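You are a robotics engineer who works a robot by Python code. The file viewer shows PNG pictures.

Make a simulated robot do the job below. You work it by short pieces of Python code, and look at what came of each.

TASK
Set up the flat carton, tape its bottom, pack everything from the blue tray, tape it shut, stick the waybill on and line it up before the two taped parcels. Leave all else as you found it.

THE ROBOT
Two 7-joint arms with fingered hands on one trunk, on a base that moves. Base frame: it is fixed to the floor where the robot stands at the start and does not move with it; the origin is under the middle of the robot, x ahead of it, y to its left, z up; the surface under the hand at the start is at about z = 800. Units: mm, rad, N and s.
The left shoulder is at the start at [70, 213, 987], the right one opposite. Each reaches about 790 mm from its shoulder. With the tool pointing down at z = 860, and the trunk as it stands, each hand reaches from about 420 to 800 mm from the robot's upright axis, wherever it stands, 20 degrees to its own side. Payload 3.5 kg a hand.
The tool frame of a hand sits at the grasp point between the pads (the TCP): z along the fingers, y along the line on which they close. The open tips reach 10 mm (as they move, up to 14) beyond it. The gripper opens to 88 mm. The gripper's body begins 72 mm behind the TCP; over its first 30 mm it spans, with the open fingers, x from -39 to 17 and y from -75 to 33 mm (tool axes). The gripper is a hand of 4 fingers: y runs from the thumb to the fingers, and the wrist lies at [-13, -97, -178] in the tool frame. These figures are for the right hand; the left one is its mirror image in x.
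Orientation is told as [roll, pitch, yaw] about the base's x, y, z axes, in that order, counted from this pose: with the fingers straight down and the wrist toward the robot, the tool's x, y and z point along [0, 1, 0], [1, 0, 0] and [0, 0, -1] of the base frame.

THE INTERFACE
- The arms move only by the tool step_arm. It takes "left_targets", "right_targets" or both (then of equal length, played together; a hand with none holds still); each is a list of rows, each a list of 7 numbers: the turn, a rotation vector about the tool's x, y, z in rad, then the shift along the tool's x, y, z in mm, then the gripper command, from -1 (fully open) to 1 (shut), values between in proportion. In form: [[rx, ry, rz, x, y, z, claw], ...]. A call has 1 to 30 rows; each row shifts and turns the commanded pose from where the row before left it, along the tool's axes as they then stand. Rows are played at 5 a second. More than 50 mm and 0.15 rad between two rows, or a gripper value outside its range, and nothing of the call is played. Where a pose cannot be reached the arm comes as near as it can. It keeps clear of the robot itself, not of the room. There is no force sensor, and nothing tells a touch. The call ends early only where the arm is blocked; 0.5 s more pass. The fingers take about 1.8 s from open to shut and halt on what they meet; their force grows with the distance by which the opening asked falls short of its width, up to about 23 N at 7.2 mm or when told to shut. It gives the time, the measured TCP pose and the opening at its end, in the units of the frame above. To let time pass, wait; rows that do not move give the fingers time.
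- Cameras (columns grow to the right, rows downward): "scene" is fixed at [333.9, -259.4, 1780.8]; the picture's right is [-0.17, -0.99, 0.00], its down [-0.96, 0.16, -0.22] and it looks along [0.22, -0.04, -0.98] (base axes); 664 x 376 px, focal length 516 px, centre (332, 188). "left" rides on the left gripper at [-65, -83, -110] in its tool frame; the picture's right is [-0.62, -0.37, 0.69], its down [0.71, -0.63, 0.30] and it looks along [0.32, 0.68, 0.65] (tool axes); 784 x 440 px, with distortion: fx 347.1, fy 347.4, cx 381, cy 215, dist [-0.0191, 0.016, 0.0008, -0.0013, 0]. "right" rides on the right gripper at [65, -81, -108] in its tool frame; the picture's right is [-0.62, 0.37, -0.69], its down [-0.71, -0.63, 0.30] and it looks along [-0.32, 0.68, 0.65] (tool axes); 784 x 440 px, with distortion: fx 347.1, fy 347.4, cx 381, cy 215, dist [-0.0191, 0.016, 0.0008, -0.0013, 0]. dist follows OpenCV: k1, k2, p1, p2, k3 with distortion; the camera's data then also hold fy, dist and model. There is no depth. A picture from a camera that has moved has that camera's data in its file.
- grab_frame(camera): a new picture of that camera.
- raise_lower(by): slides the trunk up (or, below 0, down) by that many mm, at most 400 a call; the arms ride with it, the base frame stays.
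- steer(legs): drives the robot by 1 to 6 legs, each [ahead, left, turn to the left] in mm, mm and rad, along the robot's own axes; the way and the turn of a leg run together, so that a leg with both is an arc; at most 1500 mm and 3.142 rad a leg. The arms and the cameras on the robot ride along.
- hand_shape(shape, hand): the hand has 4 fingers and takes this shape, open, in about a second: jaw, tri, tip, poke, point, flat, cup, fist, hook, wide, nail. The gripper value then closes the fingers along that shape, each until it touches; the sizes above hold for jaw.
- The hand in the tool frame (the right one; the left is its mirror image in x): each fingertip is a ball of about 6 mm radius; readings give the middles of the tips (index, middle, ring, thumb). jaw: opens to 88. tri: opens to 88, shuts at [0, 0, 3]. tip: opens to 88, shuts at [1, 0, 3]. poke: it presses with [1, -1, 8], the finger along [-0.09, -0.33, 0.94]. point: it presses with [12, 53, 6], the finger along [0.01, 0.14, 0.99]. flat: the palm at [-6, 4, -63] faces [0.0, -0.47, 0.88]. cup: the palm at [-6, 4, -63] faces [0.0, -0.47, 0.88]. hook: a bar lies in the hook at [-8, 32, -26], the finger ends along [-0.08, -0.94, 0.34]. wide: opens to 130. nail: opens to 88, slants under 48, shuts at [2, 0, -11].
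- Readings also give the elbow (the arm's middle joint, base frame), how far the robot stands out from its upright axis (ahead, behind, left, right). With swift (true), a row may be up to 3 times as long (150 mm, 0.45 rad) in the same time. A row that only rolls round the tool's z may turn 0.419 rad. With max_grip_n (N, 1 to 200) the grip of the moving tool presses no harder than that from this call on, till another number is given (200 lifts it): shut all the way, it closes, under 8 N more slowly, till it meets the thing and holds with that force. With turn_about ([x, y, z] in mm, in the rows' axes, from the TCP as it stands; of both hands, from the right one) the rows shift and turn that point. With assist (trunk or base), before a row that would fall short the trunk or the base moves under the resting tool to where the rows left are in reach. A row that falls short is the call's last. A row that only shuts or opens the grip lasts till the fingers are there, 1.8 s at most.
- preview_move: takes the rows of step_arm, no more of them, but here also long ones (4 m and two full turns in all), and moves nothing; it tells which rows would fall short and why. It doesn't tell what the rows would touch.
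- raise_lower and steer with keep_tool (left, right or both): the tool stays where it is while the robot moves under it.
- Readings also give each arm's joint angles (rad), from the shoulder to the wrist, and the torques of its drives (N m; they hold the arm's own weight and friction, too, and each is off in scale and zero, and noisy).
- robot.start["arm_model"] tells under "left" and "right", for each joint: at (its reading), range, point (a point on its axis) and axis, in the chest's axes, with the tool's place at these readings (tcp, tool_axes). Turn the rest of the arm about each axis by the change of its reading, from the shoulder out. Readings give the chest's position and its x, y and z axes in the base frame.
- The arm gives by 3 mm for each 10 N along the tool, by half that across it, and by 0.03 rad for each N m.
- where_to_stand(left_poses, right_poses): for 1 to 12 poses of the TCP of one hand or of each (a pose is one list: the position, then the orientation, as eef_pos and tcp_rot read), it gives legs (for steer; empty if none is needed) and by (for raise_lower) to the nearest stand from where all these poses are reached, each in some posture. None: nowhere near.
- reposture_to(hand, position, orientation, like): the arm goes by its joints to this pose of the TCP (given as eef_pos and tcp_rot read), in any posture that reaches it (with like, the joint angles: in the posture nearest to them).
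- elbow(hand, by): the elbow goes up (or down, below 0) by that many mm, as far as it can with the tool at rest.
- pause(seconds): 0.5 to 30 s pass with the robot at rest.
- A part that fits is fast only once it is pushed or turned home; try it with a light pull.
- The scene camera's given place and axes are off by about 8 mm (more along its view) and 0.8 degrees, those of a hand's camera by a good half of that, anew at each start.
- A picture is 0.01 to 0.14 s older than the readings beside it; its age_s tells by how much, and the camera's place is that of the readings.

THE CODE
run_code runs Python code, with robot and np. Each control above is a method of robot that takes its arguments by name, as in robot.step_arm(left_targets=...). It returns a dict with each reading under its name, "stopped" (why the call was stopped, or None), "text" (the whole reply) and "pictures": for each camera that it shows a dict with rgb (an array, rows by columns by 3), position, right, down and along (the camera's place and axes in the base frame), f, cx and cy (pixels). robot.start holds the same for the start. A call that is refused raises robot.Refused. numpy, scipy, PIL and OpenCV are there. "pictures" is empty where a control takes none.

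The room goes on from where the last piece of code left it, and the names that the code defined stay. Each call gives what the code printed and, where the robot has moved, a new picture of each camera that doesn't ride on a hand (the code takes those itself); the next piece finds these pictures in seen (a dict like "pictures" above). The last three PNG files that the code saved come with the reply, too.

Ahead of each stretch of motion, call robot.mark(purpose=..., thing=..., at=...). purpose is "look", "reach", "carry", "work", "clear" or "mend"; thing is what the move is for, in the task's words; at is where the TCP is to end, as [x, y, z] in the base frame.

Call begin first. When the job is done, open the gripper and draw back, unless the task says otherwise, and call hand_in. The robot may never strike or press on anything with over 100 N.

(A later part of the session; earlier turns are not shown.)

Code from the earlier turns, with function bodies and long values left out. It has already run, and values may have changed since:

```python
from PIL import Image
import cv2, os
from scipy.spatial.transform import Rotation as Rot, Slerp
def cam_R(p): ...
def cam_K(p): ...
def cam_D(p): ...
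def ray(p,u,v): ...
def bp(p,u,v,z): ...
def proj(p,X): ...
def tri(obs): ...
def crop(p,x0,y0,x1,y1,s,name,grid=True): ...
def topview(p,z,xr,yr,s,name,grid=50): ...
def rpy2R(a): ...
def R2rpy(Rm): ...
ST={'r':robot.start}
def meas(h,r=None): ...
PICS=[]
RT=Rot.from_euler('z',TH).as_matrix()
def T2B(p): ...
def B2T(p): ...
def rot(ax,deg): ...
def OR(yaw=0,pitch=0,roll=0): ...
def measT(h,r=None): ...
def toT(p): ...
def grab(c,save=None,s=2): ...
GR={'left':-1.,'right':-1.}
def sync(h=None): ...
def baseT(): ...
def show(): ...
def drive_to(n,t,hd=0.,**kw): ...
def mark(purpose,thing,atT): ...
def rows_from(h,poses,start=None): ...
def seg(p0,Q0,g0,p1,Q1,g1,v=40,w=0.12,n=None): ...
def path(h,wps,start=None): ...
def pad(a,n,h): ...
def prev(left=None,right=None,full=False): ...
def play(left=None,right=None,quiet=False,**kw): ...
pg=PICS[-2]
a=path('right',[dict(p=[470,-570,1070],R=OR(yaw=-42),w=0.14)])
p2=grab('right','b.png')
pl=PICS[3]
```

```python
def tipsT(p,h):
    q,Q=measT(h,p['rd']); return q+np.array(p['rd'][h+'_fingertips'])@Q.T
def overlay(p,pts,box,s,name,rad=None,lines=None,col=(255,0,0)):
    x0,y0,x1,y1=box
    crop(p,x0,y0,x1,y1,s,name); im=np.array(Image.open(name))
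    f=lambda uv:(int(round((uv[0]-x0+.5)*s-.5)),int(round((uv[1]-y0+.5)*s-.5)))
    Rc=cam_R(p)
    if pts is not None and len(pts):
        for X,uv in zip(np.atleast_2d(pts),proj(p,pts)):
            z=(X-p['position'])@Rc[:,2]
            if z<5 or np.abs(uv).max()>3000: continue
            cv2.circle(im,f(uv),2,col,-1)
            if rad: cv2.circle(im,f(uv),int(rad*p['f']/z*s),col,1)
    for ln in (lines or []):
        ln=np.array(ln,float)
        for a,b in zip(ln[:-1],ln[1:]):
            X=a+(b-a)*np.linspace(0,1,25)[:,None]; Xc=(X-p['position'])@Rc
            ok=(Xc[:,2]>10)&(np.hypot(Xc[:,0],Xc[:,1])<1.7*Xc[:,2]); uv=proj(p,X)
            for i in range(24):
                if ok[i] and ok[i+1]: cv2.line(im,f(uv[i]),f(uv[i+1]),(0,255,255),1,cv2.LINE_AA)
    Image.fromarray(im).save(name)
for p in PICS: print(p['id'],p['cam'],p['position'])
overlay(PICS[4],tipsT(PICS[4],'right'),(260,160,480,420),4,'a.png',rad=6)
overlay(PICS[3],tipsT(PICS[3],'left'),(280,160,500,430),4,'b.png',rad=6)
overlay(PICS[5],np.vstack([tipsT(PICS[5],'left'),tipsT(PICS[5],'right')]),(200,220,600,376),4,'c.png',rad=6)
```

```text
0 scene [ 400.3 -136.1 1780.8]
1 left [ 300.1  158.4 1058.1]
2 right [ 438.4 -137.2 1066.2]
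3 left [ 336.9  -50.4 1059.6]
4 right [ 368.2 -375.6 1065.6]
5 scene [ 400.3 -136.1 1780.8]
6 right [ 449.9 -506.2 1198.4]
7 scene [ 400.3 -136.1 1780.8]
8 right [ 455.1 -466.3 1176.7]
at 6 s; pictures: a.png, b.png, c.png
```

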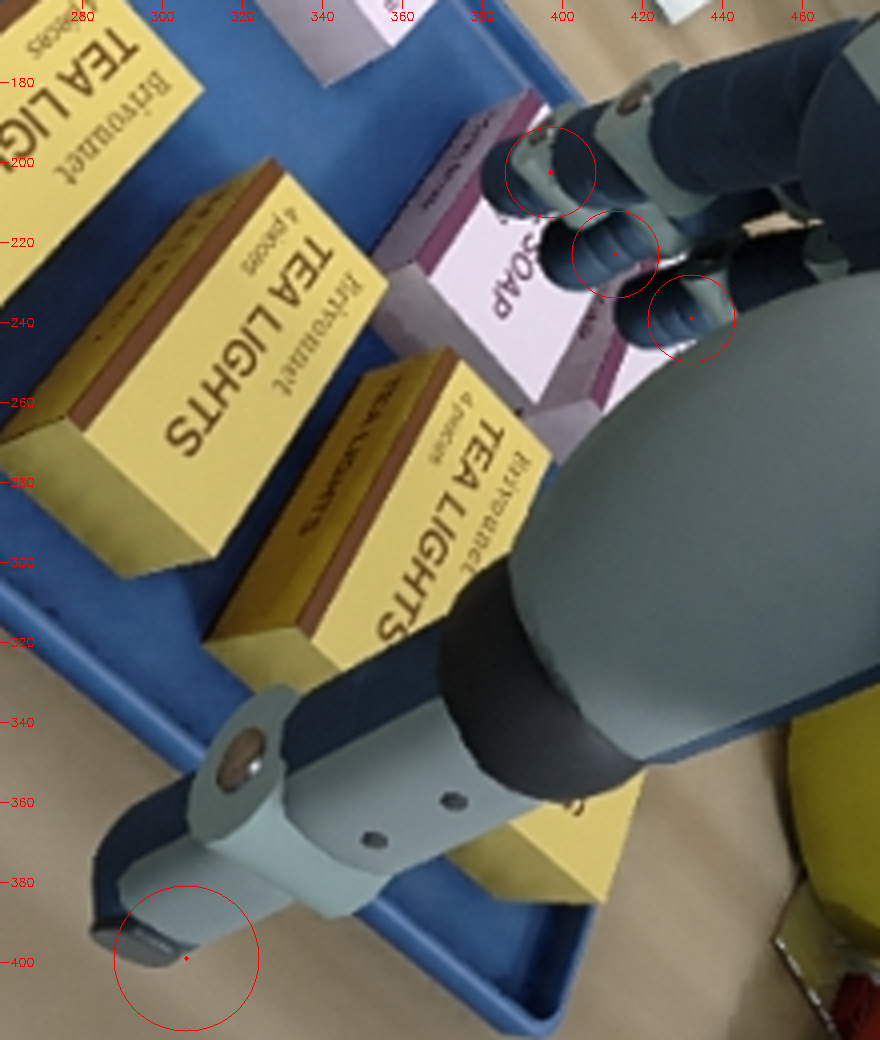

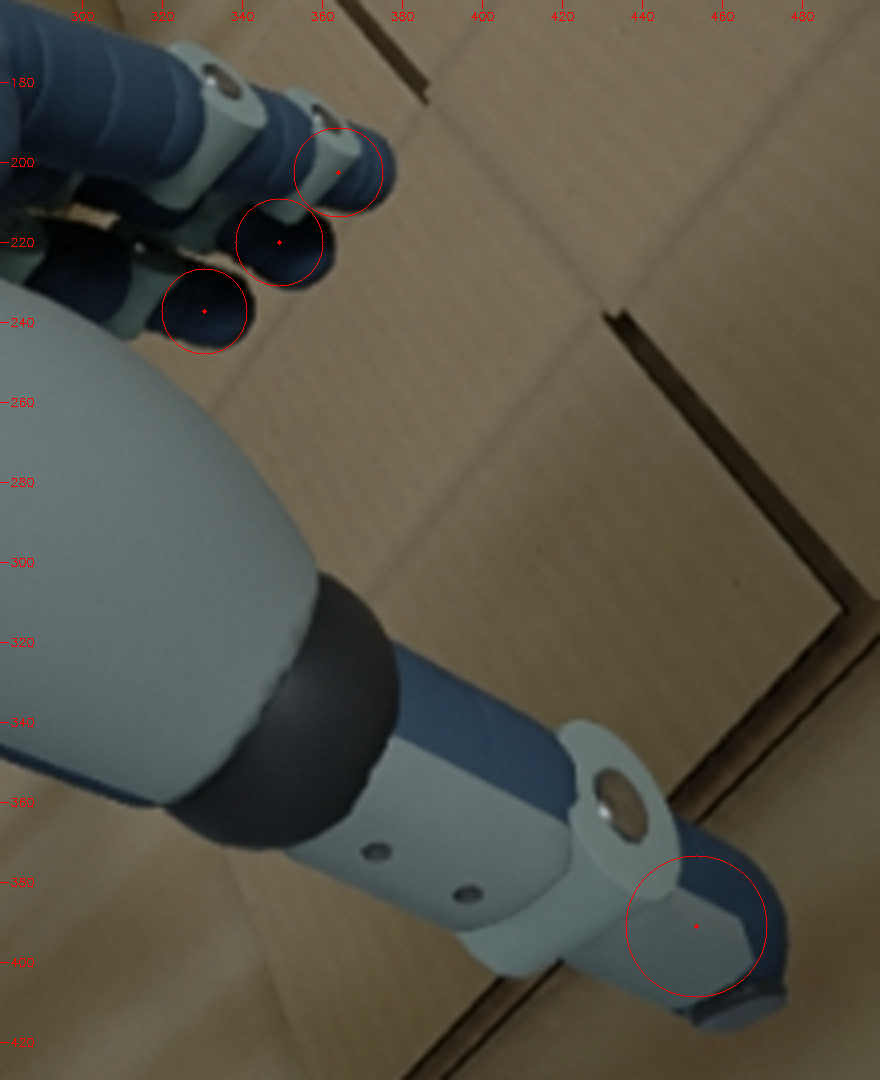

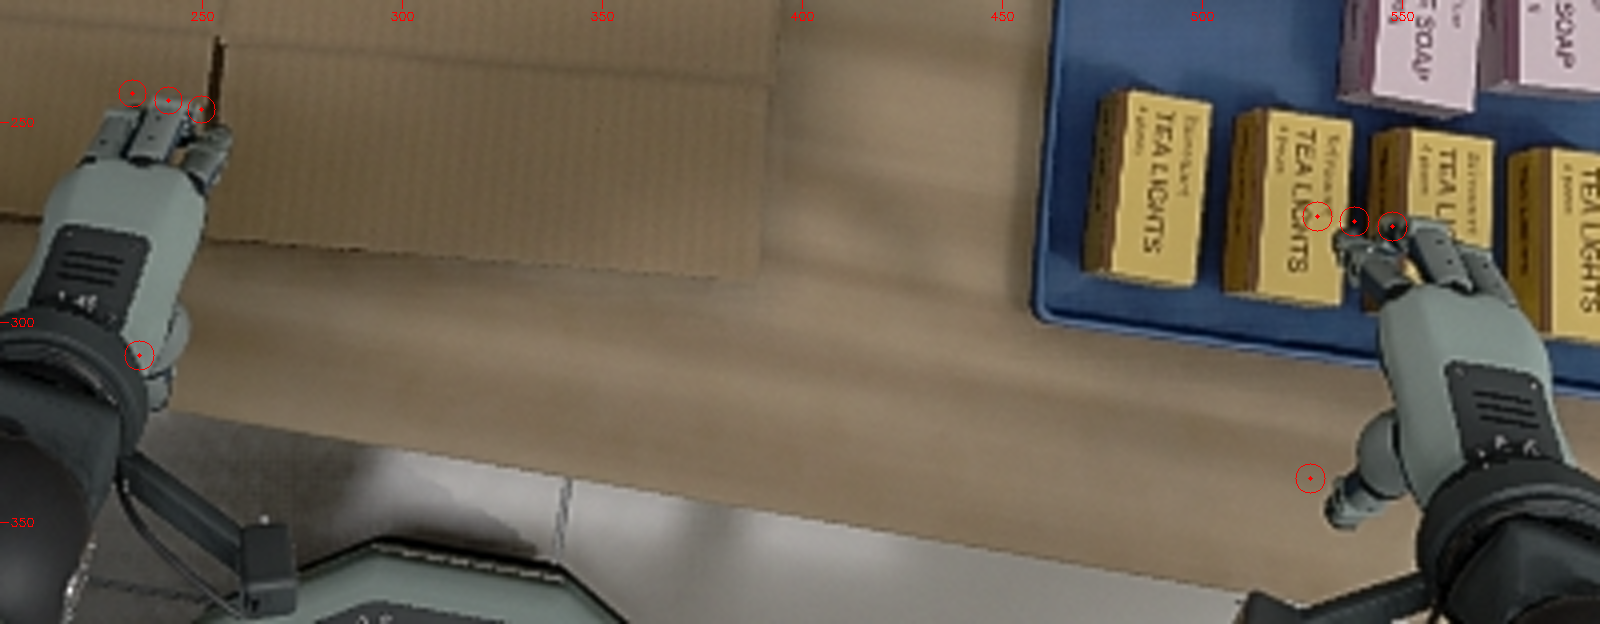

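```python
def projf(p,X):
    Xc=(np.atleast_2d(X)-p['position'])@cam_R(p)
    x=Xc[:,0]/Xc[:,2];y=Xc[:,1]/Xc[:,2];k=cam_D(p);r2=x*x+y*y
    rad=1+k[0]*r2+k[1]*r2**2
    xd=x*rad+2*k[2]*x*y+k[3]*(r2+2*x*x); yd=y*rad+k[2]*(r2+2*y*y)+2*k[3]*x*y
    K=cam_K(p);uv=np.stack([K[0,0]*xd+K[0,2],K[1,1]*yd+K[1,2]],-1)
    uv[(Xc[:,2]<1)|(r2>3)]=-1e3
    return uv
def patch(p,X,e1,e2,h,res,blur=0):
    a=np.arange(-h,h+1)*res; G=X+a[None,:,None]*e1+a[:,None,None]*e2
    uv=projf(p,G.reshape(-1,3)).reshape(len(a),len(a),2).astype(np.float32)
    if 'gray' not in p: p['gray']=cv2.cvtColor(p['rgb'],cv2.COLOR_RGB2GRAY).astype(np.float32)
    im=cv2.remap(p['gray'],uv[...,0],uv[...,1],cv2.INTER_CUBIC,borderValue=0)
    return cv2.GaussianBlur(im,(0,0),blur) if blur else im
def match(pa,pb,X,nrm=(0,0,1),h=14,srch=35,res=1.):
    nrm=np.array(nrm,float); nrm/=np.linalg.norm(nrm); e1=np.cross(nrm,[1,0,0.]); e1/=np.linalg.norm(e1); e2=np.cross(nrm,e1)
    A=patch(pa,X,e1,e2,h,res,1.2);B=patch(pb,X,e1,e2,h+srch,res,1.2)
    M=cv2.matchTemplate(B,A,cv2.TM_CCOEFF_NORMED); i,j=np.unravel_index(M.argmax(),M.shape)
    if i in(0,M.shape[0]-1) or j in (0,M.shape[1]-1): return None,0
    di=.5*(M[i-1,j]-M[i+1,j])/(M[i-1,j]-2*M[i,j]+M[i+1,j]); dj=.5*(M[i,j-1]-M[i,j+1])/(M[i,j-1]-2*M[i,j]+M[i,j+1])
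    Y=X+(j+dj-srch)*res*e1+(i+di-srch)*res*e2
    return projf(pb,Y)[0],float(M[i,j])
def bpp(p,u,v,P0,nrm):
    o,d=ray(p,u,v); nrm=np.array(nrm,float); return o+d*((P0-o)@nrm)/(d@nrm)
S=PICS[7]
OBS=[]  # list of dict(pic id -> uv)
def addm(uv,z,ids,**kw):
    X=bp(S,*uv,z); o={7:np.array(uv,float)}; s=''
    for i in ids:
        q,c=match(S,PICS[i],X,**kw)
        s+=f' {i}:{c:.2f} {q}'
        if c>0.8: o[i]=q
    print(uv,s)
    if len(o)>1: OBS.append(o)
addm((305,207),820,[2,3]);addm((325,209),820,[2,3]);addm((344,210),820,[2,3])
addm((259,179),820,[2,3]);addm((254,228),820,[2,3])
addm((490,268),835,[4],h=18,srch=25);addm((525,272),835,[4,8],h=18,srch=25);addm((561,277),835,[6,8],h=18,srch=25);addm((597,282),835,[6,8],h=18,srch=25)
addm((502,198),835,[4],h=18,srch=25);addm((557,224),835,[8],h=18,srch=25);addm((591,221),835,[8],h=18,srch=25)
addm((460,297),815,[4],srch=25);addm((611,318),815,[4,6,8],srch=25);addm((612,194),815,[8],srch=25);addm((470,175),815,[4],srch=25)
addm((566,146),800,[2,4,8],srch=25);addm((359,97.5),800,[2,3],srch=25)
addm((634,130),880,[8],srch=35);addm((306,30),880,[2,3],srch=45,h=20)
```

```text
(305, 207)  2:0.81 [211.4 145.4] 3:0.92 [463.8 134.2]
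(325, 209)  2:0.90 [236.4 185.4] 3:0.88 [490.4 101.1]
(344, 210)  2:0.90 [261.3 222.7] 3:0.87 [516.7  66.6]
(259, 179)  2:0.95 [199.9  37. ] 3:0.96 [385.7 185.9]
(254, 228)  2:1.00 [-75.4 -14. ] 3:0.97 [429.7 236.7]
(490, 268)  4:0.54 [278.4 230.5]
(525, 272)  4:0.73 [320.7 247.5] 8:0.56 [ -9.6 291.8]
(561, 277)  6:0.85 [-73.3 269.6] 8:0.78 [135.9 261.2]
(597, 282)  6:0.82 [ 75.7 220. ] 8:0.80 [214.  261.6]
(502, 198)  4:0.91 [347.  132.6]
(557, 224)  8:0.92 [129.7 159.5]
(591, 221)  8:0.95 [200.9 159.6]
(460, 297)  4:0.83 [152.5 226.2]
(611, 318)  4:1.00 [402.2 472.9] 6:0.99 [157.7 253.4] 8:0.99 [243.4 320.6]
(612, 194)  8:0.99 [236.4 128.7]
(470, 175)  4:0.88 [319.   82.2]
(566, 146)  2:0.95 [524.6 462.9] 4:0.93 [427.7 164.7] 8:0.97 [154.4  44. ]
(359, 97.5)  2:0.95 [397.5 156.1] 3:0.95 [409.5  17.5]
(634, 130)  8:0.94 [262.   30.6]
(306, 30)  2:0.88 [429.1  44.3] 3:0.82 [305.7  43.4]
at 6 s; pictures: none, as the robot has not moved
```

```python
from scipy.optimize import least_squares
OB=[]
def ob(d,z=None,sig=0.7): OB.append(dict(o={k:np.array(v,float) for k,v in d.items()},z=z,sig=sig))
ob({7:(305,207),2:(211.4,145.4),3:(463.8,134.2)});ob({7:(325,209),2:(236.4,185.4),3:(490.4,101.1)});ob({7:(344,210),2:(261.3,222.7),3:(516.7,66.6)})
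ob({7:(259.1,179.3),2:(199.5,37.5),3:(386.3,185.3)});ob({7:(254.1,228.3),2:(70.5,45.2),3:(430.8,238.8)})
ob({7:(247.9,276.5),3:(490.3,311.5)});ob({7:(177.3,128.5),1:(440,36.5)});ob({7:(155.5,269.1),1:(547,210.5)})
ob({7:(263.9,134.7),2:(274.8,32.5),3:(358,153)},sig=1)
ob({7:(597,282),6:(75.7,220),8:(214,261.6)},sig=1.5)
ob({7:(502,198),4:(347,132.6)});ob({7:(557,224),8:(129.7,159.5)});ob({7:(591,221),8:(200.9,159.6)})
ob({7:(611,318),6:(157.7,253.4),8:(243.4,320.6)},sig=1);ob({7:(612,194),8:(236.4,128.7)},sig=1);ob({7:(470,175),4:(319,82.2)},sig=1)
ob({7:(566,146),4:(427.7,164.7),8:(154.4,44)});ob({7:(359,97.5),2:(397.5,156.1),3:(409.5,17.5)})
ob({7:(634,130),8:(262,30.6)});ob({7:(306,30),2:(429.1,44.3),3:(305.7,43.4)},sig=1.5)
# table-level points
ob({7:(319.8,78.3),2:(379.5,98.8),3:(366.5,64.5)},z='t',sig=1)
ob({7:(600.5,124.5),8:(216.3,35.5)},z='t',sig=1); ob({7:(653,156.5),8:(288.5,94.5)},z='t',sig=1)
ob({7:(155,94),1:(395,44.5)},z='t',sig=1)
ob({6:(186.5,166),8:(304.8,261),7:(657.2,288),4:(453,395)},sig=1)
ob({6:(186,82.5),8:(343.3,201.2)})
ob({6:(198.5,6.5),8:(378,157)},sig=1)
ob({6:(130.8,241.5),8:(235.5,300.5),7:(608.3,305.3),4:(410.5,385)})
ob({6:(63.5,168.5),8:(232.5,220.5),7:(608.3,258.5)})
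ob({7:(502.3,244.8),4:(310.2,181.5)}); ob({7:(498.3,290.5),4:(252.5,244)},sig=1.5); ob({7:(537.3,249.3),4:(356.3,230.5),8:(72,208.5)}); ob({7:(534.5,295.5),4:(313,299)},sig=1.5)
ob({7:(572.8,254),4:(397.5,273.5),8:(164,215.5)})
TIPOB=[(4,'right',0,(390.5,204),2),(4,'right',1,(404.5,222.5),2),(4,'right',2,(423,237),2),(3,'left',0,(368,202),2),(3,'left',1,(353,221.5),2),(3,'left',2,(333.5,236.5),2),
       (5,'right',3,(535,347),1.5),(5,'left',3,(238.5,318),2)]
def corr(p,c):
    Rc=cam_R(p); q=dict(p); q['position']=p['position']+Rc@c[:3]; Rn=Rc@Rot.from_rotvec(c[3:]).as_matrix()
    q['right'],q['down'],q['along']=Rn.T; return q
CAMS=['scene','left','right']
def BA(verbose=True):
    ids=sorted({i for o in OB for i in o['o']}|{t[0] for t in TIPOB}); hid=[i for i in ids if PICS[i]['cam']!='scene']
    X0=np.array([tri([(PICS[i],*uv) for i,uv in o['o'].items()])[0] for o in OB])
    def unpack(x):
        C=dict(zip(CAMS,x[:18].reshape(3,6))); N=dict(zip(hid,x[18:18+6*len(hid)].reshape(-1,6))); k=18+6*len(hid)
        return C,N,x[k],x[k+1:k+4],x[k+4:].reshape(-1,3)
    sc=np.array([1,1,1,1e-3,1e-3,1e-3])
    def f(x,rep=False):
        C,N,zt,tv,X=unpack(x); res=[]
        cp={i:corr(PICS[i],(C[PICS[i]['cam']]+N.get(i,0))*sc) for i in ids}
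        for o,Xi in zip(OB,X):
            for i,uv in o['o'].items():
                e=projf(cp[i],Xi)[0]-uv; res+=list(e/o['sig'])
                if rep and np.abs(e).max()>1.5: print('  res',i,uv,e)
            if o['z']=='t': res.append((Xi[2]-zt)/1.5)
        for i,h,k,uv,sg in TIPOB:
            q,Q=measT(h,PICS[i]['rd']); t=np.array(PICS[i]['rd'][h+'_fingertips'][k])+(tv*[1 if h=='right' else -1,1,1] if k<3 else 0)
            c=cp[i] if PICS[i]['cam']=='scene' else corr(PICS[i],C[PICS[i]['cam']]*sc)
            e=projf(c,q+Q@t)[0]-uv; res+=list(e/sg)
            if rep: print('  tip',i,h,k,e)
        res+=list(C['scene']/[5,5,9,9,9,9])+list(C['left']/[2.5,2.5,3,5,5,5])+list(C['right']/[2.5,2.5,3,5,5,5])+list(tv/1.5)+[(zt-800)/5]
        for i in hid: res+=list(N[i]/[.8,.8,.8,2,2,2])
        return np.array(res)
    x0=np.concatenate([np.zeros(18+6*len(hid)),[800],np.zeros(3),X0.ravel()])
    s=least_squares(f,x0,loss='soft_l1',max_nfev=30); f(s.x,verbose); C,N,zt,tv,X=unpack(s.x)
    sd=np.sqrt(np.diag(np.linalg.pinv(s.jac.T@s.jac)))
    print(C,'zt',zt,'+-',sd[18+6*len(hid)],'tv',tv); print(sd[:18])
    return {k:v*sc for k,v in C.items()},{k:v*sc for k,v in N.items()},zt,X
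CAL,PN,ZT,XB=BA()
for o,x in zip(OB,XB): print(list(o['o'].items())[0],x)
def cal(p): 
    if isinstance(p,int): p=PICS[p]
    return corr(p,CAL[p['cam']]+PN.get(p['id'],0))
```

```text
tip 4 right 0 [-0.2 -1.3]
  tip 4 right 1 [ 1.2 -0.4]
  tip 4 right 2 [0.6 0.5]
  tip 3 left 0 [-0.   1.1]
  tip 3 left 1 [-0.1 -0.9]
  tip 3 left 2 [0.7 1.4]
  tip 5 right 3 [0.  0.9]
  tip 5 left 3 [-1.  0.]
{'scene': array([-5. , -1. ,  8.4, 13.4, -1.3,  5.2]), 'left': array([-0.1, -0. ,  0.7,  2.9, -5.6, -3.2]), 'right': array([  3.6,  -0.1, -11. ,  -1.2,  -5.9, -11.1])} zt 798.1809357979522 +- 3.12736698708985 tv [ 0.7 -0.   0.6]
[4.4 4.3 3.2 5.  4.3 3.  1.5 1.3 2.  4.5 5.7 4.4 1.5 1.2 1.9 3.8 4.3 3.9]
(7, array([305., 207.])) [584.9 -47.6 811.7]
(7, array([325., 209.])) [586.9 -85.1 812.2]
(7, array([344., 210.])) [ 590.7 -121.4  812.2]
(7, array([259.1, 179.3])) [625.1  48.7 810.9]
(7, array([254.1, 228.3])) [531.2  42.3 807.1]
(7, array([247.9, 276.5])) [440.   34.4 812.2]
(7, array([177.3, 128.5])) [704.9 232.2 798.2]
(7, array([155.5, 269.1])) [426.5 207.7 804.7]
(7, array([263.9, 134.7])) [716.3  58.6 807.7]
(7, array([597., 282.])) [ 528.6 -587.9  835. ]
(7, array([502., 198.])) [ 656.  -409.1  830.7]
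(7, array([557., 224.])) [ 623.3 -513.6  830.2]
(7, array([591., 221.])) [ 638.4 -574.7  830.9]
(7, array([611., 318.])) [ 471.3 -628.1  808.8]
(7, array([612., 194.])) [ 702.3 -621.7  810. ]
(7, array([470., 175.])) [ 696.7 -350.2  811.8]
(7, array([566., 146.])) [ 786.7 -531.   804.1]
(7, array([359. ,  97.5])) [ 825.1 -115.8  803.6]
(7, array([634., 130.])) [ 812.  -628.1  870.2]
(7, array([306.,  30.])) [918.    4.8 872.5]
(7, array([319.8,  78.3])) [857.  -30.4 798.4]
(7, array([600.5, 124.5])) [ 845.5 -600.4  798.1]
(7, array([653. , 156.5])) [ 795.3 -705.7  798.3]
(7, array([155.,  94.])) [769.8 294.9 797.7]
(6, array([186.5, 166. ])) [ 540.  -716.2  798.4]
(6, array([186. ,  82.5])) [ 612.2 -750.2  848.3]
(6, array([198.5,   6.5])) [ 699.4 -832.3  847.4]
(6, array([130.8, 241.5])) [ 490.6 -608.3  836.3]
(6, array([ 63.5, 168.5])) [ 573.4 -607.6  831.7]
(7, array([502.3, 244.8])) [ 567.7 -414.7  835.3]
(7, array([498.3, 290.5])) [ 484.9 -414.   837.2]
(7, array([537.3, 249.3])) [ 569.3 -478.7  834.7]
(7, array([534.5, 295.5])) [ 486.5 -478.6  836.2]
(7, array([572.8, 254. ])) [ 570.8 -542.5  835.5]
at 6 s; pictures: none, as the robot has not moved
```

```python
S=cal(7)
crop(PICS[4],0,0,220,70,7,'a.png')
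crop(PICS[3],420,0,784,340,4,'b.png')
for nm,uv,z in [('A far',(177.3,128.5),804),('A near',(155.5,269.1),804),('B far',(396.3,142.7),812),('B near',(388.5,289.5),812),('B body near',(393.5,238.7),812),('B body far',(396.5,186.7),812),('mid far',(259.1,179.3),812),('mid near',(254.1,228.3),812),('A body far',(169.5,173.8),804),('A body near',(161.5,221.5),804),('wall',(42,283),798),('wall',(123,0),798),('edge',(82,295),798),('edge',(450,357),798)]:
    print(nm,bp(S,*uv,z))
crop(PICS[7],340,120,420,300,7,'c.png')
```

```text
A far [703.2 230.8 804. ]
A near [426.7 208.2 804. ]
B far [ 739.2 -201.7  812. ]
B near [ 457.5 -223.9  812. ]
B body near [ 551.4 -220.8  812. ]
B body far [ 651.5 -213.5  812. ]
mid far [624.6  49.1 812. ]
mid near [529.7  40.3 812. ]
A body far [609.9 224.7 804. ]
A body near [515.9 218.1 804. ]
wall [368.6 413.1 798. ]
wall [969.5 412.9 798. ]
edge [359.1 333.6 798. ]
edge [ 357.5 -350.3  798. ]
at 6 s; pictures: a.png, b.png, c.png
```

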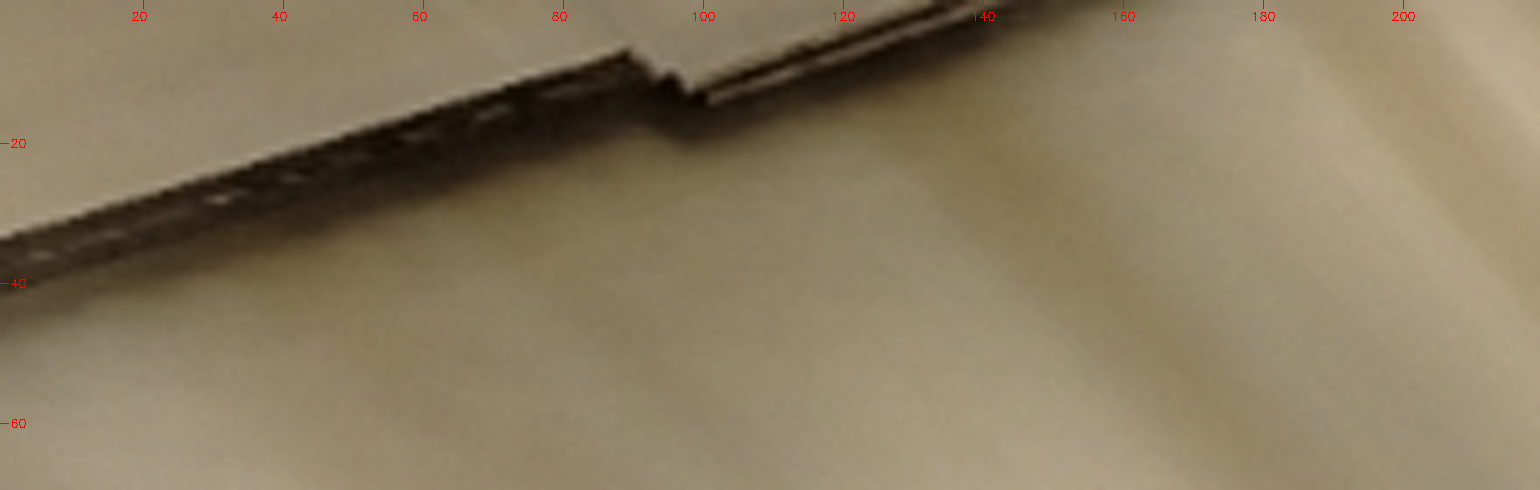

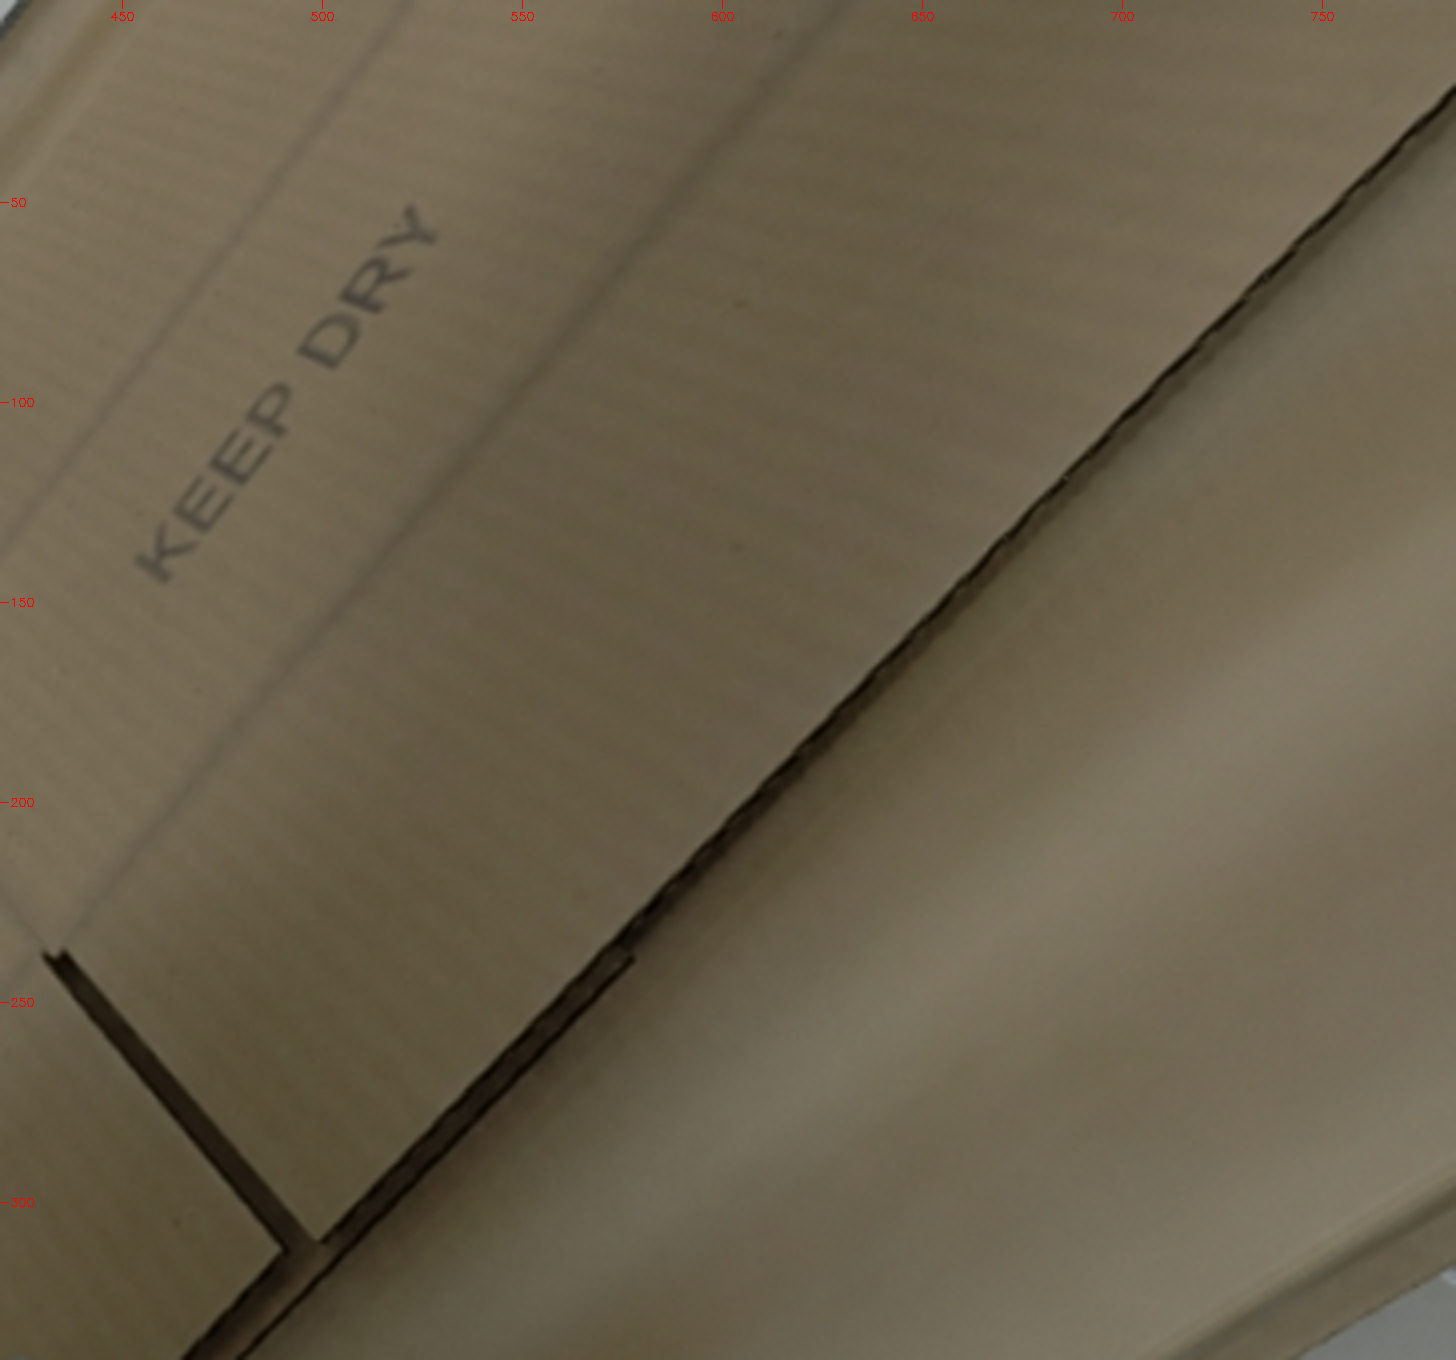

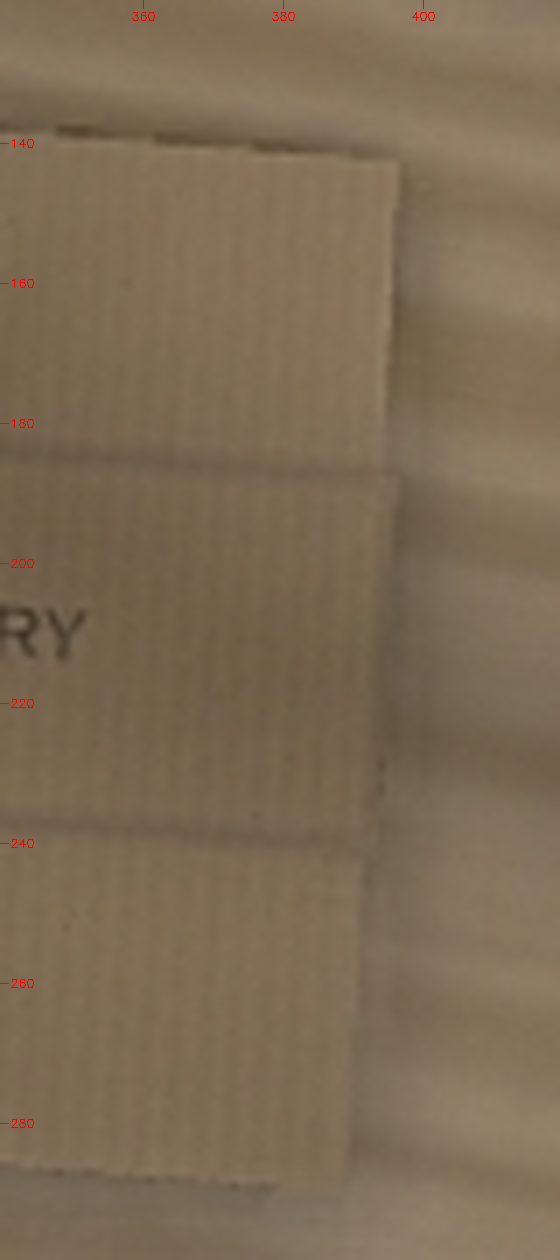

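```python
def shape(h,s):
    r=robot.hand_shape(shape=s,hand=h); ST['r']=r; GR[h]=-1.; print(h,s,r[h+'_fingertips'],r[h+'_grip_width'])
mark('reach','flat carton',[560,270,830])
shape('left','flat'); shape('right','flat'); show()
grab('left','a.png',1);grab('right','b.png',1); crop(grab('scene'),150,220,330,376,5,'c.png')
```

```text
left flat [[-9.1, 77.1, -16.3], [8.9, 87.8, -13.7], [26.9, 78.8, -17.2], [-40.8, 43.2, -36.4]] 0.0
right flat [[9.9, 77.1, -15.6], [-8.3, 86.7, -14.3], [-27.4, 76.9, -16.0], [41.4, 42.9, -37.4]] 0.2
left [420.7  14.7 949.1] rpy [-0.1  0.1 -0.1] w 0.0 flat elb [ 140.2  195.  1260.4]  err [ 0.8  0.1 -1.5] [-0.1  0.   0.1]
right [ 471.4 -568.3 1069.3] rpy [ -0.1  -0.2 -42.1] w 0.2 flat elb [ 169.8 -316.9 1264.7]  err [ 1.4  1.7 -0.7] [-0.2 -0.1 -0.1]
t 8.2 base [-3.683, -101.366, -0.001] chest z 986.9 stopped None
at 8 s; pictures: scene, a.png, b.png, c.png
```

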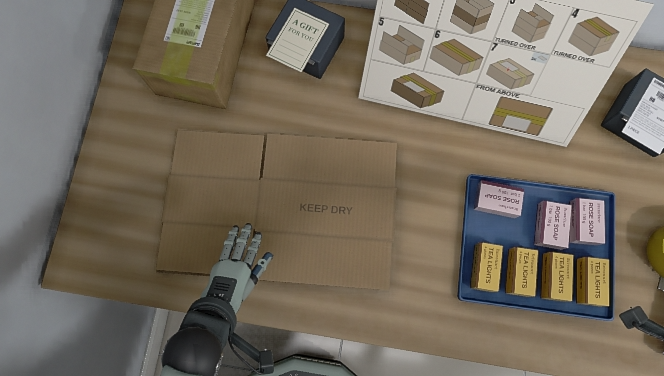

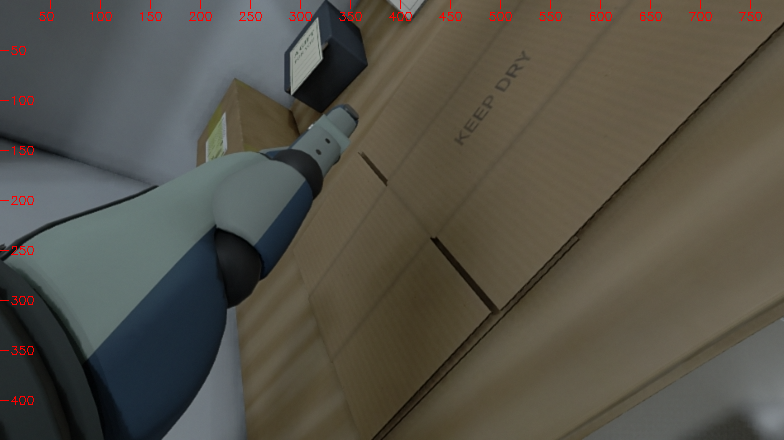

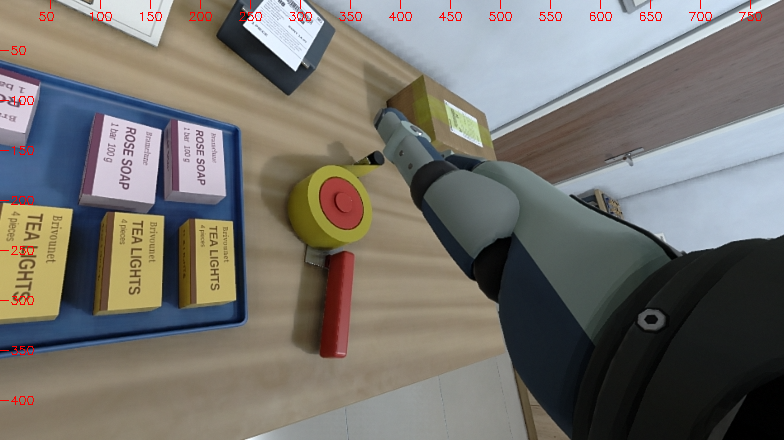

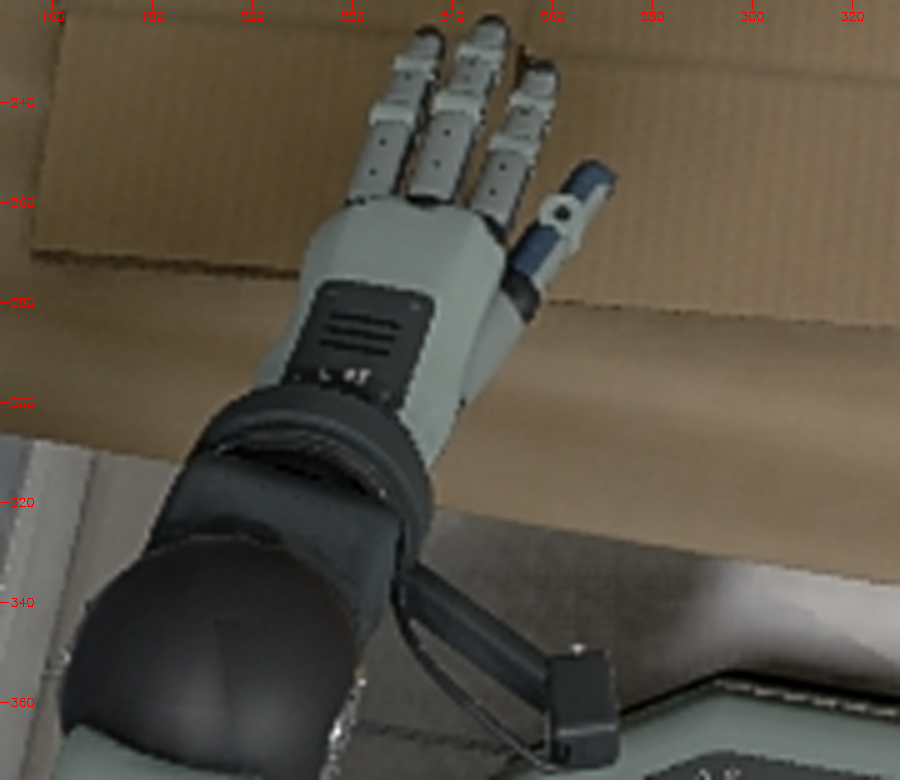

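```python
AM=robot.start['arm_model']
def chestT(rd=None):
    rd=rd or ST['r']; return B2T(rd['chest position']),RT.T@np.array(rd['chest axes']).T
def fk(h,q,ch=None):
    m=AM[h]; Rm=np.eye(3); t=np.zeros(3); P=[];A=[]
    for i in range(7):
        p=np.array(m['point'][i]);a=np.array(m['axis'][i]);a=a/np.linalg.norm(a)
        P.append(Rm@p+t);A.append(Rm@a)
        Ri=Rot.from_rotvec(a*(q[i]-m['at'][i])).as_matrix(); t=t+Rm@(p-Ri@p); Rm=Rm@Ri
    tcp=Rm@np.array(m['tcp'])+t; Q=Rm@np.array(m['tool_axes']).T
    c,C=ch or chestT()
    return c+C@tcp,C@Q,c+np.array(P)@C.T,np.array(A)@C.T
def jac(h,q,ch=None):
    p,Q,P,A=fk(h,q,ch); return np.vstack([np.cross(A,p-P).T,A.T*200]),p,Q,P
def ik(h,p1,Q1,q0=None,ch=None,it=60):
    q=np.array(ST['r'][h+'_joint angles'] if q0 is None else q0,float); lo,hi=np.array(AM[h]['range']).T
    for k in range(it):
        J,p,Q,P=jac(h,q,ch); e=np.concatenate([p1-p,200*Rot.from_matrix(Q1@Q.T).as_rotvec()])
        if np.linalg.norm(e)<.3: break
        free=np.ones(7,bool)
        for _ in range(3):
            Jf=J*free; dq=Jf.T@np.linalg.solve(Jf@Jf.T+25*np.eye(6),e)
            bad=((q>=hi-1e-4)&(dq>0))|((q<=lo+1e-4)&(dq<0))
            if not bad.any(): break
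            free&=~bad
        dq*=min(1,.2/np.abs(dq).max()); q=np.clip(q+dq,lo,hi)
    return q,float(np.linalg.norm(e)),P
def simarm(h,poses,q0=None,ch=None,every=3):
    q=q0
    for i,(p,Q,g) in enumerate(poses):
        q,e,P=ik(h,p,Q,q,ch)
        if i%every==0 or i==len(poses)-1: print(i,'e %.1f'%e,'q',np.round(q,2).tolist(),'elb',P[3],'wr',P[5])
    return q
for h in ['left','right']:
    p,Q,P,A=fk(h,ST['r'][h+'_joint angles']); print(p-measT(h)[0],P[3])
FLAT={'left':np.array([[-9.5,77.1,-16],[8.6,87.2,-14],[27.1,77.8,-16.6],[-41,43,-37]]),'right':np.array([[9.5,77.1,-16],[-8.6,87.2,-14],[-27.1,77.8,-16.6],[41,43,-37]])}
def unit(v): v=np.array(v,float); return v/np.linalg.norm(v)
def align(a0,b0,a1,b1):
    def fr(a,b):
        a=unit(a); b=unit(np.array(b,float)-a*(a@np.array(b,float))); return np.array([a,b,np.cross(a,b)]).T
    return fr(a1,b1)@fr(a0,b0).T
FD=unit([0,.88,.47]); UP=np.array([0,0,1.])
def two_tip(h,X,along,inward,alpha):
    """index+middle tips of the flat hand on a line through X"""
    T=FLAT[h]; al=np.radians(alpha)
    Q=align(T[1]-T[0],FD,along,np.cos(al)*np.array(inward)-np.sin(al)*UP)
    return np.array(X,float)-Q@(T[0]+T[1])/2,Q
CY=np.radians(4.9); Wv=np.array([np.cos(CY),np.sin(CY),0]); Uv=np.array([-np.sin(CY),np.cos(CY),0])
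EL=np.array([563,221.4,0]); ER=np.array([601.5,-217.2,0])
pL,QL=two_tip('left',EL+Uv*14+UP*830,Wv,-Uv,48); pR,QR=two_tip('right',ER-Uv*16+UP*830,Wv,Uv,35)
aL=path('left',[dict(p=pL+[-30,-20,70],R=QL),dict(p=pL,v=30)]); aR=path('right',[dict(p=pR+[-10,-20,70],R=QR),dict(p=pR,v=30)])
simarm('left',aL);simarm('right',aR); prev(aL,aR);print(pL,pR)
```

```text
[-3.3  1.7  2.2] [ 141.3  197.2 1262.2]
[-2.5  1.2  1.9] [ 172.8 -313.8 1264.8]
0 e 0.0 q [2.95, 0.45, 0.68, 2.25, 0.75, -0.24, -0.08] elb [ 144.3  223.5 1251.8] wr [ 334.5   61.2 1125.3]
3 e 0.0 q [2.96, 0.68, 0.44, 2.14, 0.7, -0.3, -0.79] elb [ 139.6  288.5 1215.3] wr [ 369.9  159.2 1115.6]
6 e 0.0 q [2.93, 0.78, 0.24, 1.9, 0.65, -0.49, -1.43] elb [ 143.6  313.5 1192.2] wr [ 407.2  251.9 1106. ]
9 e 0.0 q [2.78, 0.78, 0.13, 1.66, 0.56, -0.63, -1.82] elb [ 173.1  316.6 1175.8] wr [ 442.1  317.4 1076. ]
11 e 0.0 q [2.61, 0.8, 0.15, 1.58, 0.47, -0.58, -1.85] elb [ 200.7  321.  1152.6] wr [ 462.1  330.8 1029.3]
0 e 0.0 q [2.85, -0.06, -0.82, 1.6, -0.39, -0.68, 0.26] elb [ 172.1 -315.9 1265. ] wr [ 389.5 -507.5 1236. ]
3 e 0.0 q [2.85, -0.06, -0.77, 1.7, -0.53, -0.53, 0.04] elb [ 173.9 -317.1 1264.4] wr [ 395.1 -489.8 1201.3]
6 e 0.0 q [2.8, -0.02, -0.71, 1.73, -0.67, -0.45, -0.2] elb [ 187.6 -325.7 1258.6] wr [ 410.9 -474.3 1167.5]
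9 e 0.0 q [2.71, 0.02, -0.64, 1.7, -0.8, -0.42, -0.43] elb [ 212.3 -336.3 1245.6] wr [ 437.  -457.4 1134.6]
12 e 0.0 q [2.59, 0.05, -0.55, 1.6, -0.92, -0.45, -0.63] elb [ 245.3 -344.3 1223.6] wr [ 472.3 -435.7 1102.4]
15 e 0.0 q [2.42, 0.07, -0.45, 1.42, -1.03, -0.53, -0.79] elb [ 282.2 -347.9 1190.4] wr [ 514.6 -406.1 1070.8]
18 e 0.0 q [2.28, 0.03, -0.42, 1.44, -0.96, -0.37, -0.86] elb [ 310.3 -334.  1158.4] wr [ 524.6 -386.1 1000.8]
every row is in reach
left fingertips at the last pose, as now bent (base frame): [[597.0, 42.0, 831.0], [618.0, 36.0, 832.0], [632.0, 45.0, 842.0], [562.0, 59.0, 853.0]]
right fingertips at the last pose, as now bent (base frame): [[484.0, -414.0, 832.0], [504.0, -419.0, 832.0], [510.0, -438.0, 836.0], [437.0, -415.0, 850.0]]
[517.6 306.  835.7] [ 571.3 -309.6  818.8]
at 8 s; pictures: scene
```

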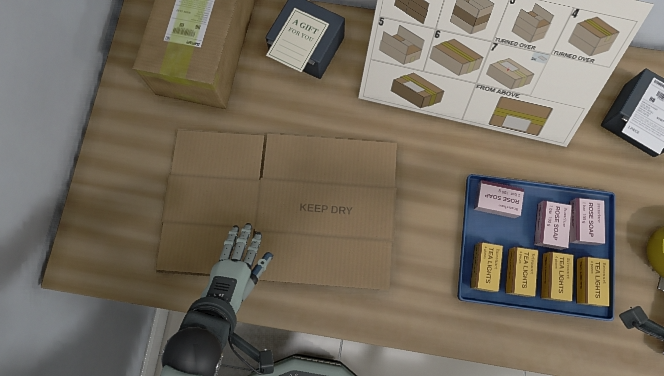

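```python
def tips(h):
    q,Q=measT(h); return q+np.array(ST['r'][h+'_fingertips'])@Q.T
aL=path('left',[dict(p=pL+[-30,-20,70],R=QL,n=14),dict(p=pL,n=3)]); aR=path('right',[dict(p=pR+[-10,-20,70],R=QR,n=14),dict(p=pR,n=3)])
mark('reach','flat carton',pR)
play(aL[:9],aR[:9]); print(ST['r']['stands out'],ST['r']['left_joint angles'],ST['r']['right_joint angles'])
if B2T(ST['r']['left_elbow'])[1]<325:
    play(aL[9:],aR[9:]); print(ST['r']['stands out'],ST['r']['left_joint angles']); print(tips('left'),tips('right'))
    grab('left','a.png');grab('right','b.png'); grab('scene')
```

```text
left [462.2 191.7 920.8] rpy [ 10.4   7.3 -35.6] w 0.0 flat elb [ 158.2  345.2 1143.3]  err [-1.2  2.7 -0.9] [-0.3  0.   0.1]
right [ 528.8 -412.2  955.3] rpy [-5.9  0.  27.3] w 0.2 flat elb [ 215.1 -331.3 1248.1]  err [0.1 3.2 1.8] [-0.2  0.  -0.1]
t 11.1 base [-3.683, -101.366, -0.001] chest z 986.7 stopped None
[624.0, 265.0, 528.0, 406.0] [2.752, 0.998, 0.74, 1.991, 1.063, -0.311, -1.292] [2.712, -0.003, -0.641, 1.703, -0.827, -0.414, -0.438]
at 11 s; pictures: scene
```

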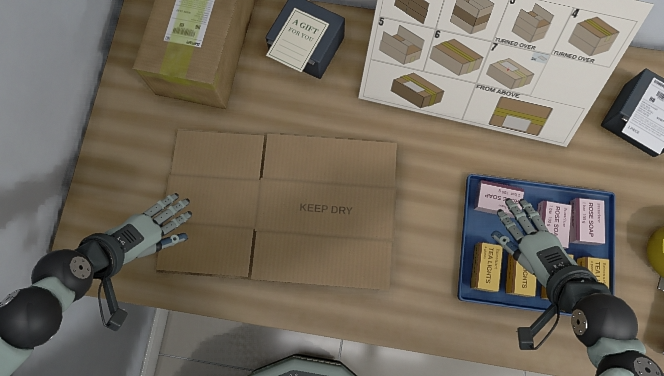

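```python
S=cal(grab('scene')); crop(S,0,230,220,376,5,'a.png')
print(ST['r']['left_joint torques'])
for uv,z in [((168,310),0),((155,376),0),((160,310),80),((143,376),80)]: print(uv,z,bp(S,*uv,z))
```

```text
[9.08, -6.16, 5.66, -3.24, -0.62, 0.17, 0.06]
(168, 310) 0 [321.4 416.1   0. ]
(155, 376) 0 [111.1 409.7   0. ]
(160, 310) 80 [321.  416.6  80. ]
(143, 376) 80 [118.3 422.1  80. ]
at 11 s; pictures: a.png
```

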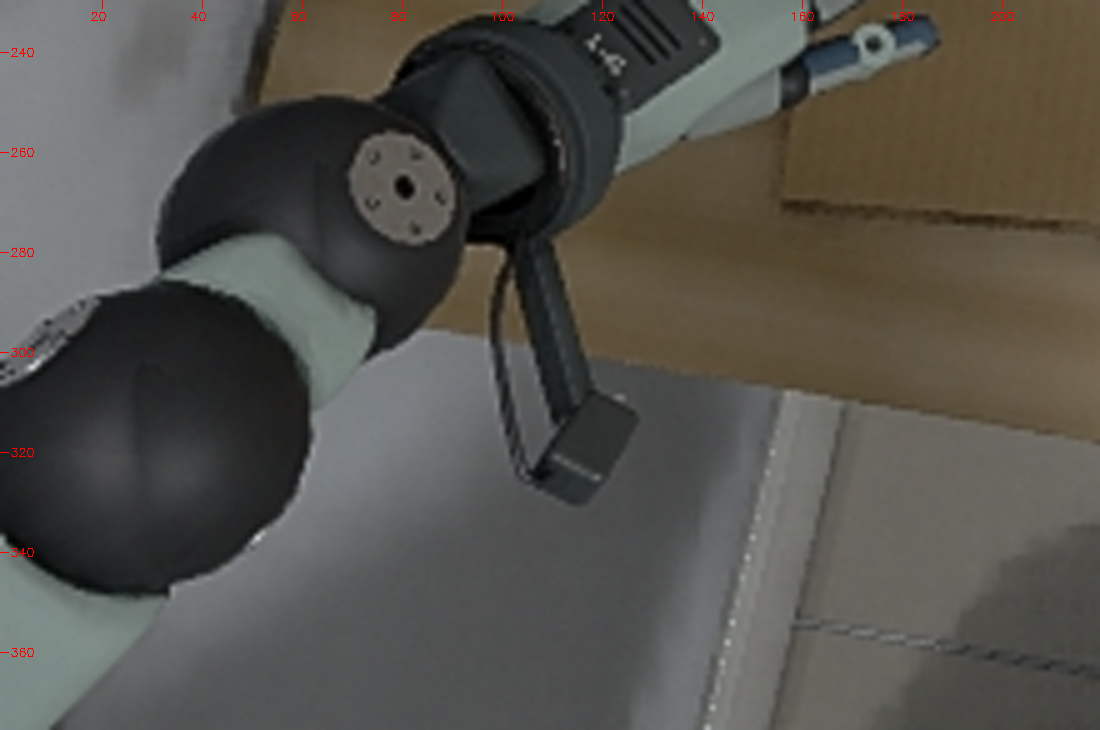

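```python
mark('reach','flat carton',pR)
drive_to(0,-195,0,keep_tool='right'); show()
aL=path('left',[dict(p=pL+[-15,-20,50],R=QL,n=7),dict(p=pL,n=3)]); aR=path('right',[dict(p=pR+[-10,-20,60],R=QR,n=7),dict(p=pR,n=3)])
simarm('left',aL); r=prev(aL,aR)
```

```text
left [466.3  94.8 921.3] rpy [ 10.8   7.6 -35.5] w 0.0 flat elb [ 163.5  250.5 1144. ]  err [0. 0. 0.] [0. 0. 0.]
right [ 527.3 -414.2  955.9] rpy [-5.9  0.1 27.3] w 0.2 flat elb [ 202.8 -365.9 1253.6]  err [0. 0. 0.] [0. 0. 0.]
t 13.8 base [2.235, -195.922, -0.005] chest z 986.5 stopped None
0 e 0.0 q [2.75, 1.02, 0.7, 1.92, 1.07, -0.34, -1.44] elb [ 162.8  258.5 1135.2] wr [ 402.4  147.7 1105.3]
3 e 0.0 q [2.72, 1.05, 0.57, 1.65, 1.07, -0.47, -1.9] elb [ 163.4  266.  1122.1] wr [ 424.8  229.8 1092.4]
6 e 0.0 q [2.61, 0.98, 0.44, 1.29, 1.02, -0.69, -2.32] elb [ 188.3  255.2 1123. ] wr [ 447.1  310.8 1079.3]
9 e 0.0 q [2.44, 0.99, 0.45, 1.21, 0.89, -0.68, -2.34] elb [ 206.9  257.8 1099.8] wr [ 462.1  330.8 1029.3]
every row is in reach
left fingertips at the last pose, as now bent (base frame): [[597.0, 42.0, 831.0], [618.0, 35.0, 832.0], [632.0, 44.0, 841.0], [562.0, 59.0, 853.0]]
right fingertips at the last pose, as now bent (base frame): [[485.0, -415.0, 831.0], [506.0, -420.0, 833.0], [514.0, -437.0, 839.0], [445.0, -419.0, 851.0]]
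at 14 s; pictures: scene
```

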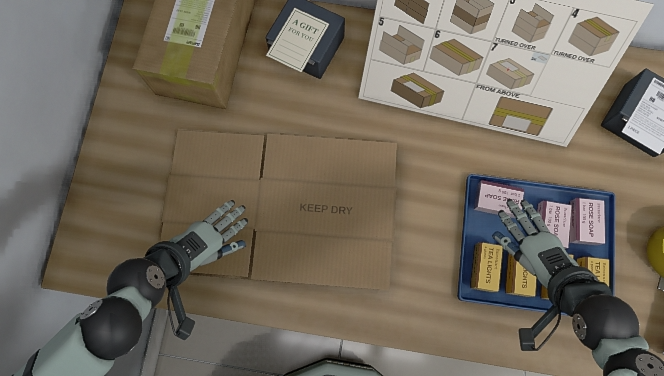

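```python
play(aL,aR); print(ST['r']['stands out'],ST['r']['left_joint angles']); print(tips('left'),tips('right'))
pa=cal(grab('left'));pb=cal(grab('right')); ps=cal(grab('scene'))
def flatlines():
    M=np.array([577,44.7,812.]); l=EL+UP*804; r=ER+UP*812
    return [[l-Wv*139,l+Wv*139,M+Wv*139,r+Wv*141,r-Wv*141,M-Wv*139,l-Wv*139],[l-Wv*48,M-Wv*48,r-Wv*50],[l+Wv*48,M+Wv*48,r+Wv*50]]
overlay(pa,tips('left'),(0,0,784,440),2,'a.png',rad=6,lines=flatlines());overlay(pb,tips('right'),(0,0,784,440),2,'b.png',rad=6,lines=flatlines())
overlay(ps,np.vstack([tips('left'),tips('right')]),(60,120,520,320),3,'c.png',rad=6,lines=flatlines())
```

```text
left [517.8 308.5 836. ] rpy [ 13.9  13.8 -55.1] w 0.0 flat elb [ 200.3  256.2 1103.6]  err [0.2 2.5 0.3] [-0.2  0.2  0.1]
right [ 571.2 -309.7  818.1] rpy [-7.8  2.5 65.7] w 0.2 flat elb [ 302.  -364.4 1168.1]  err [-0.  -0.  -0.7] [ 0.  -0.2 -0.1]
t 16.2 base [2.202, -195.827, -0.005] chest z 986.8 stopped None
[633.0, 265.0, 582.0, 281.0] [2.471, 0.988, 0.389, 1.222, 0.846, -0.702, -2.311]
[[553.3 235.5 831.8]
 [573.6 237.4 831.5]
 [584.9 250.8 841.4]
 [513.9 241.8 852.9]] [[ 592.1 -233.5  829.9]
 [ 614.5 -230.9  833. ]
 [ 626.5 -244.2  838. ]
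 [ 555.4 -249.4  850.5]]
at 16 s; pictures: scene, a.png, b.png, c.png
```

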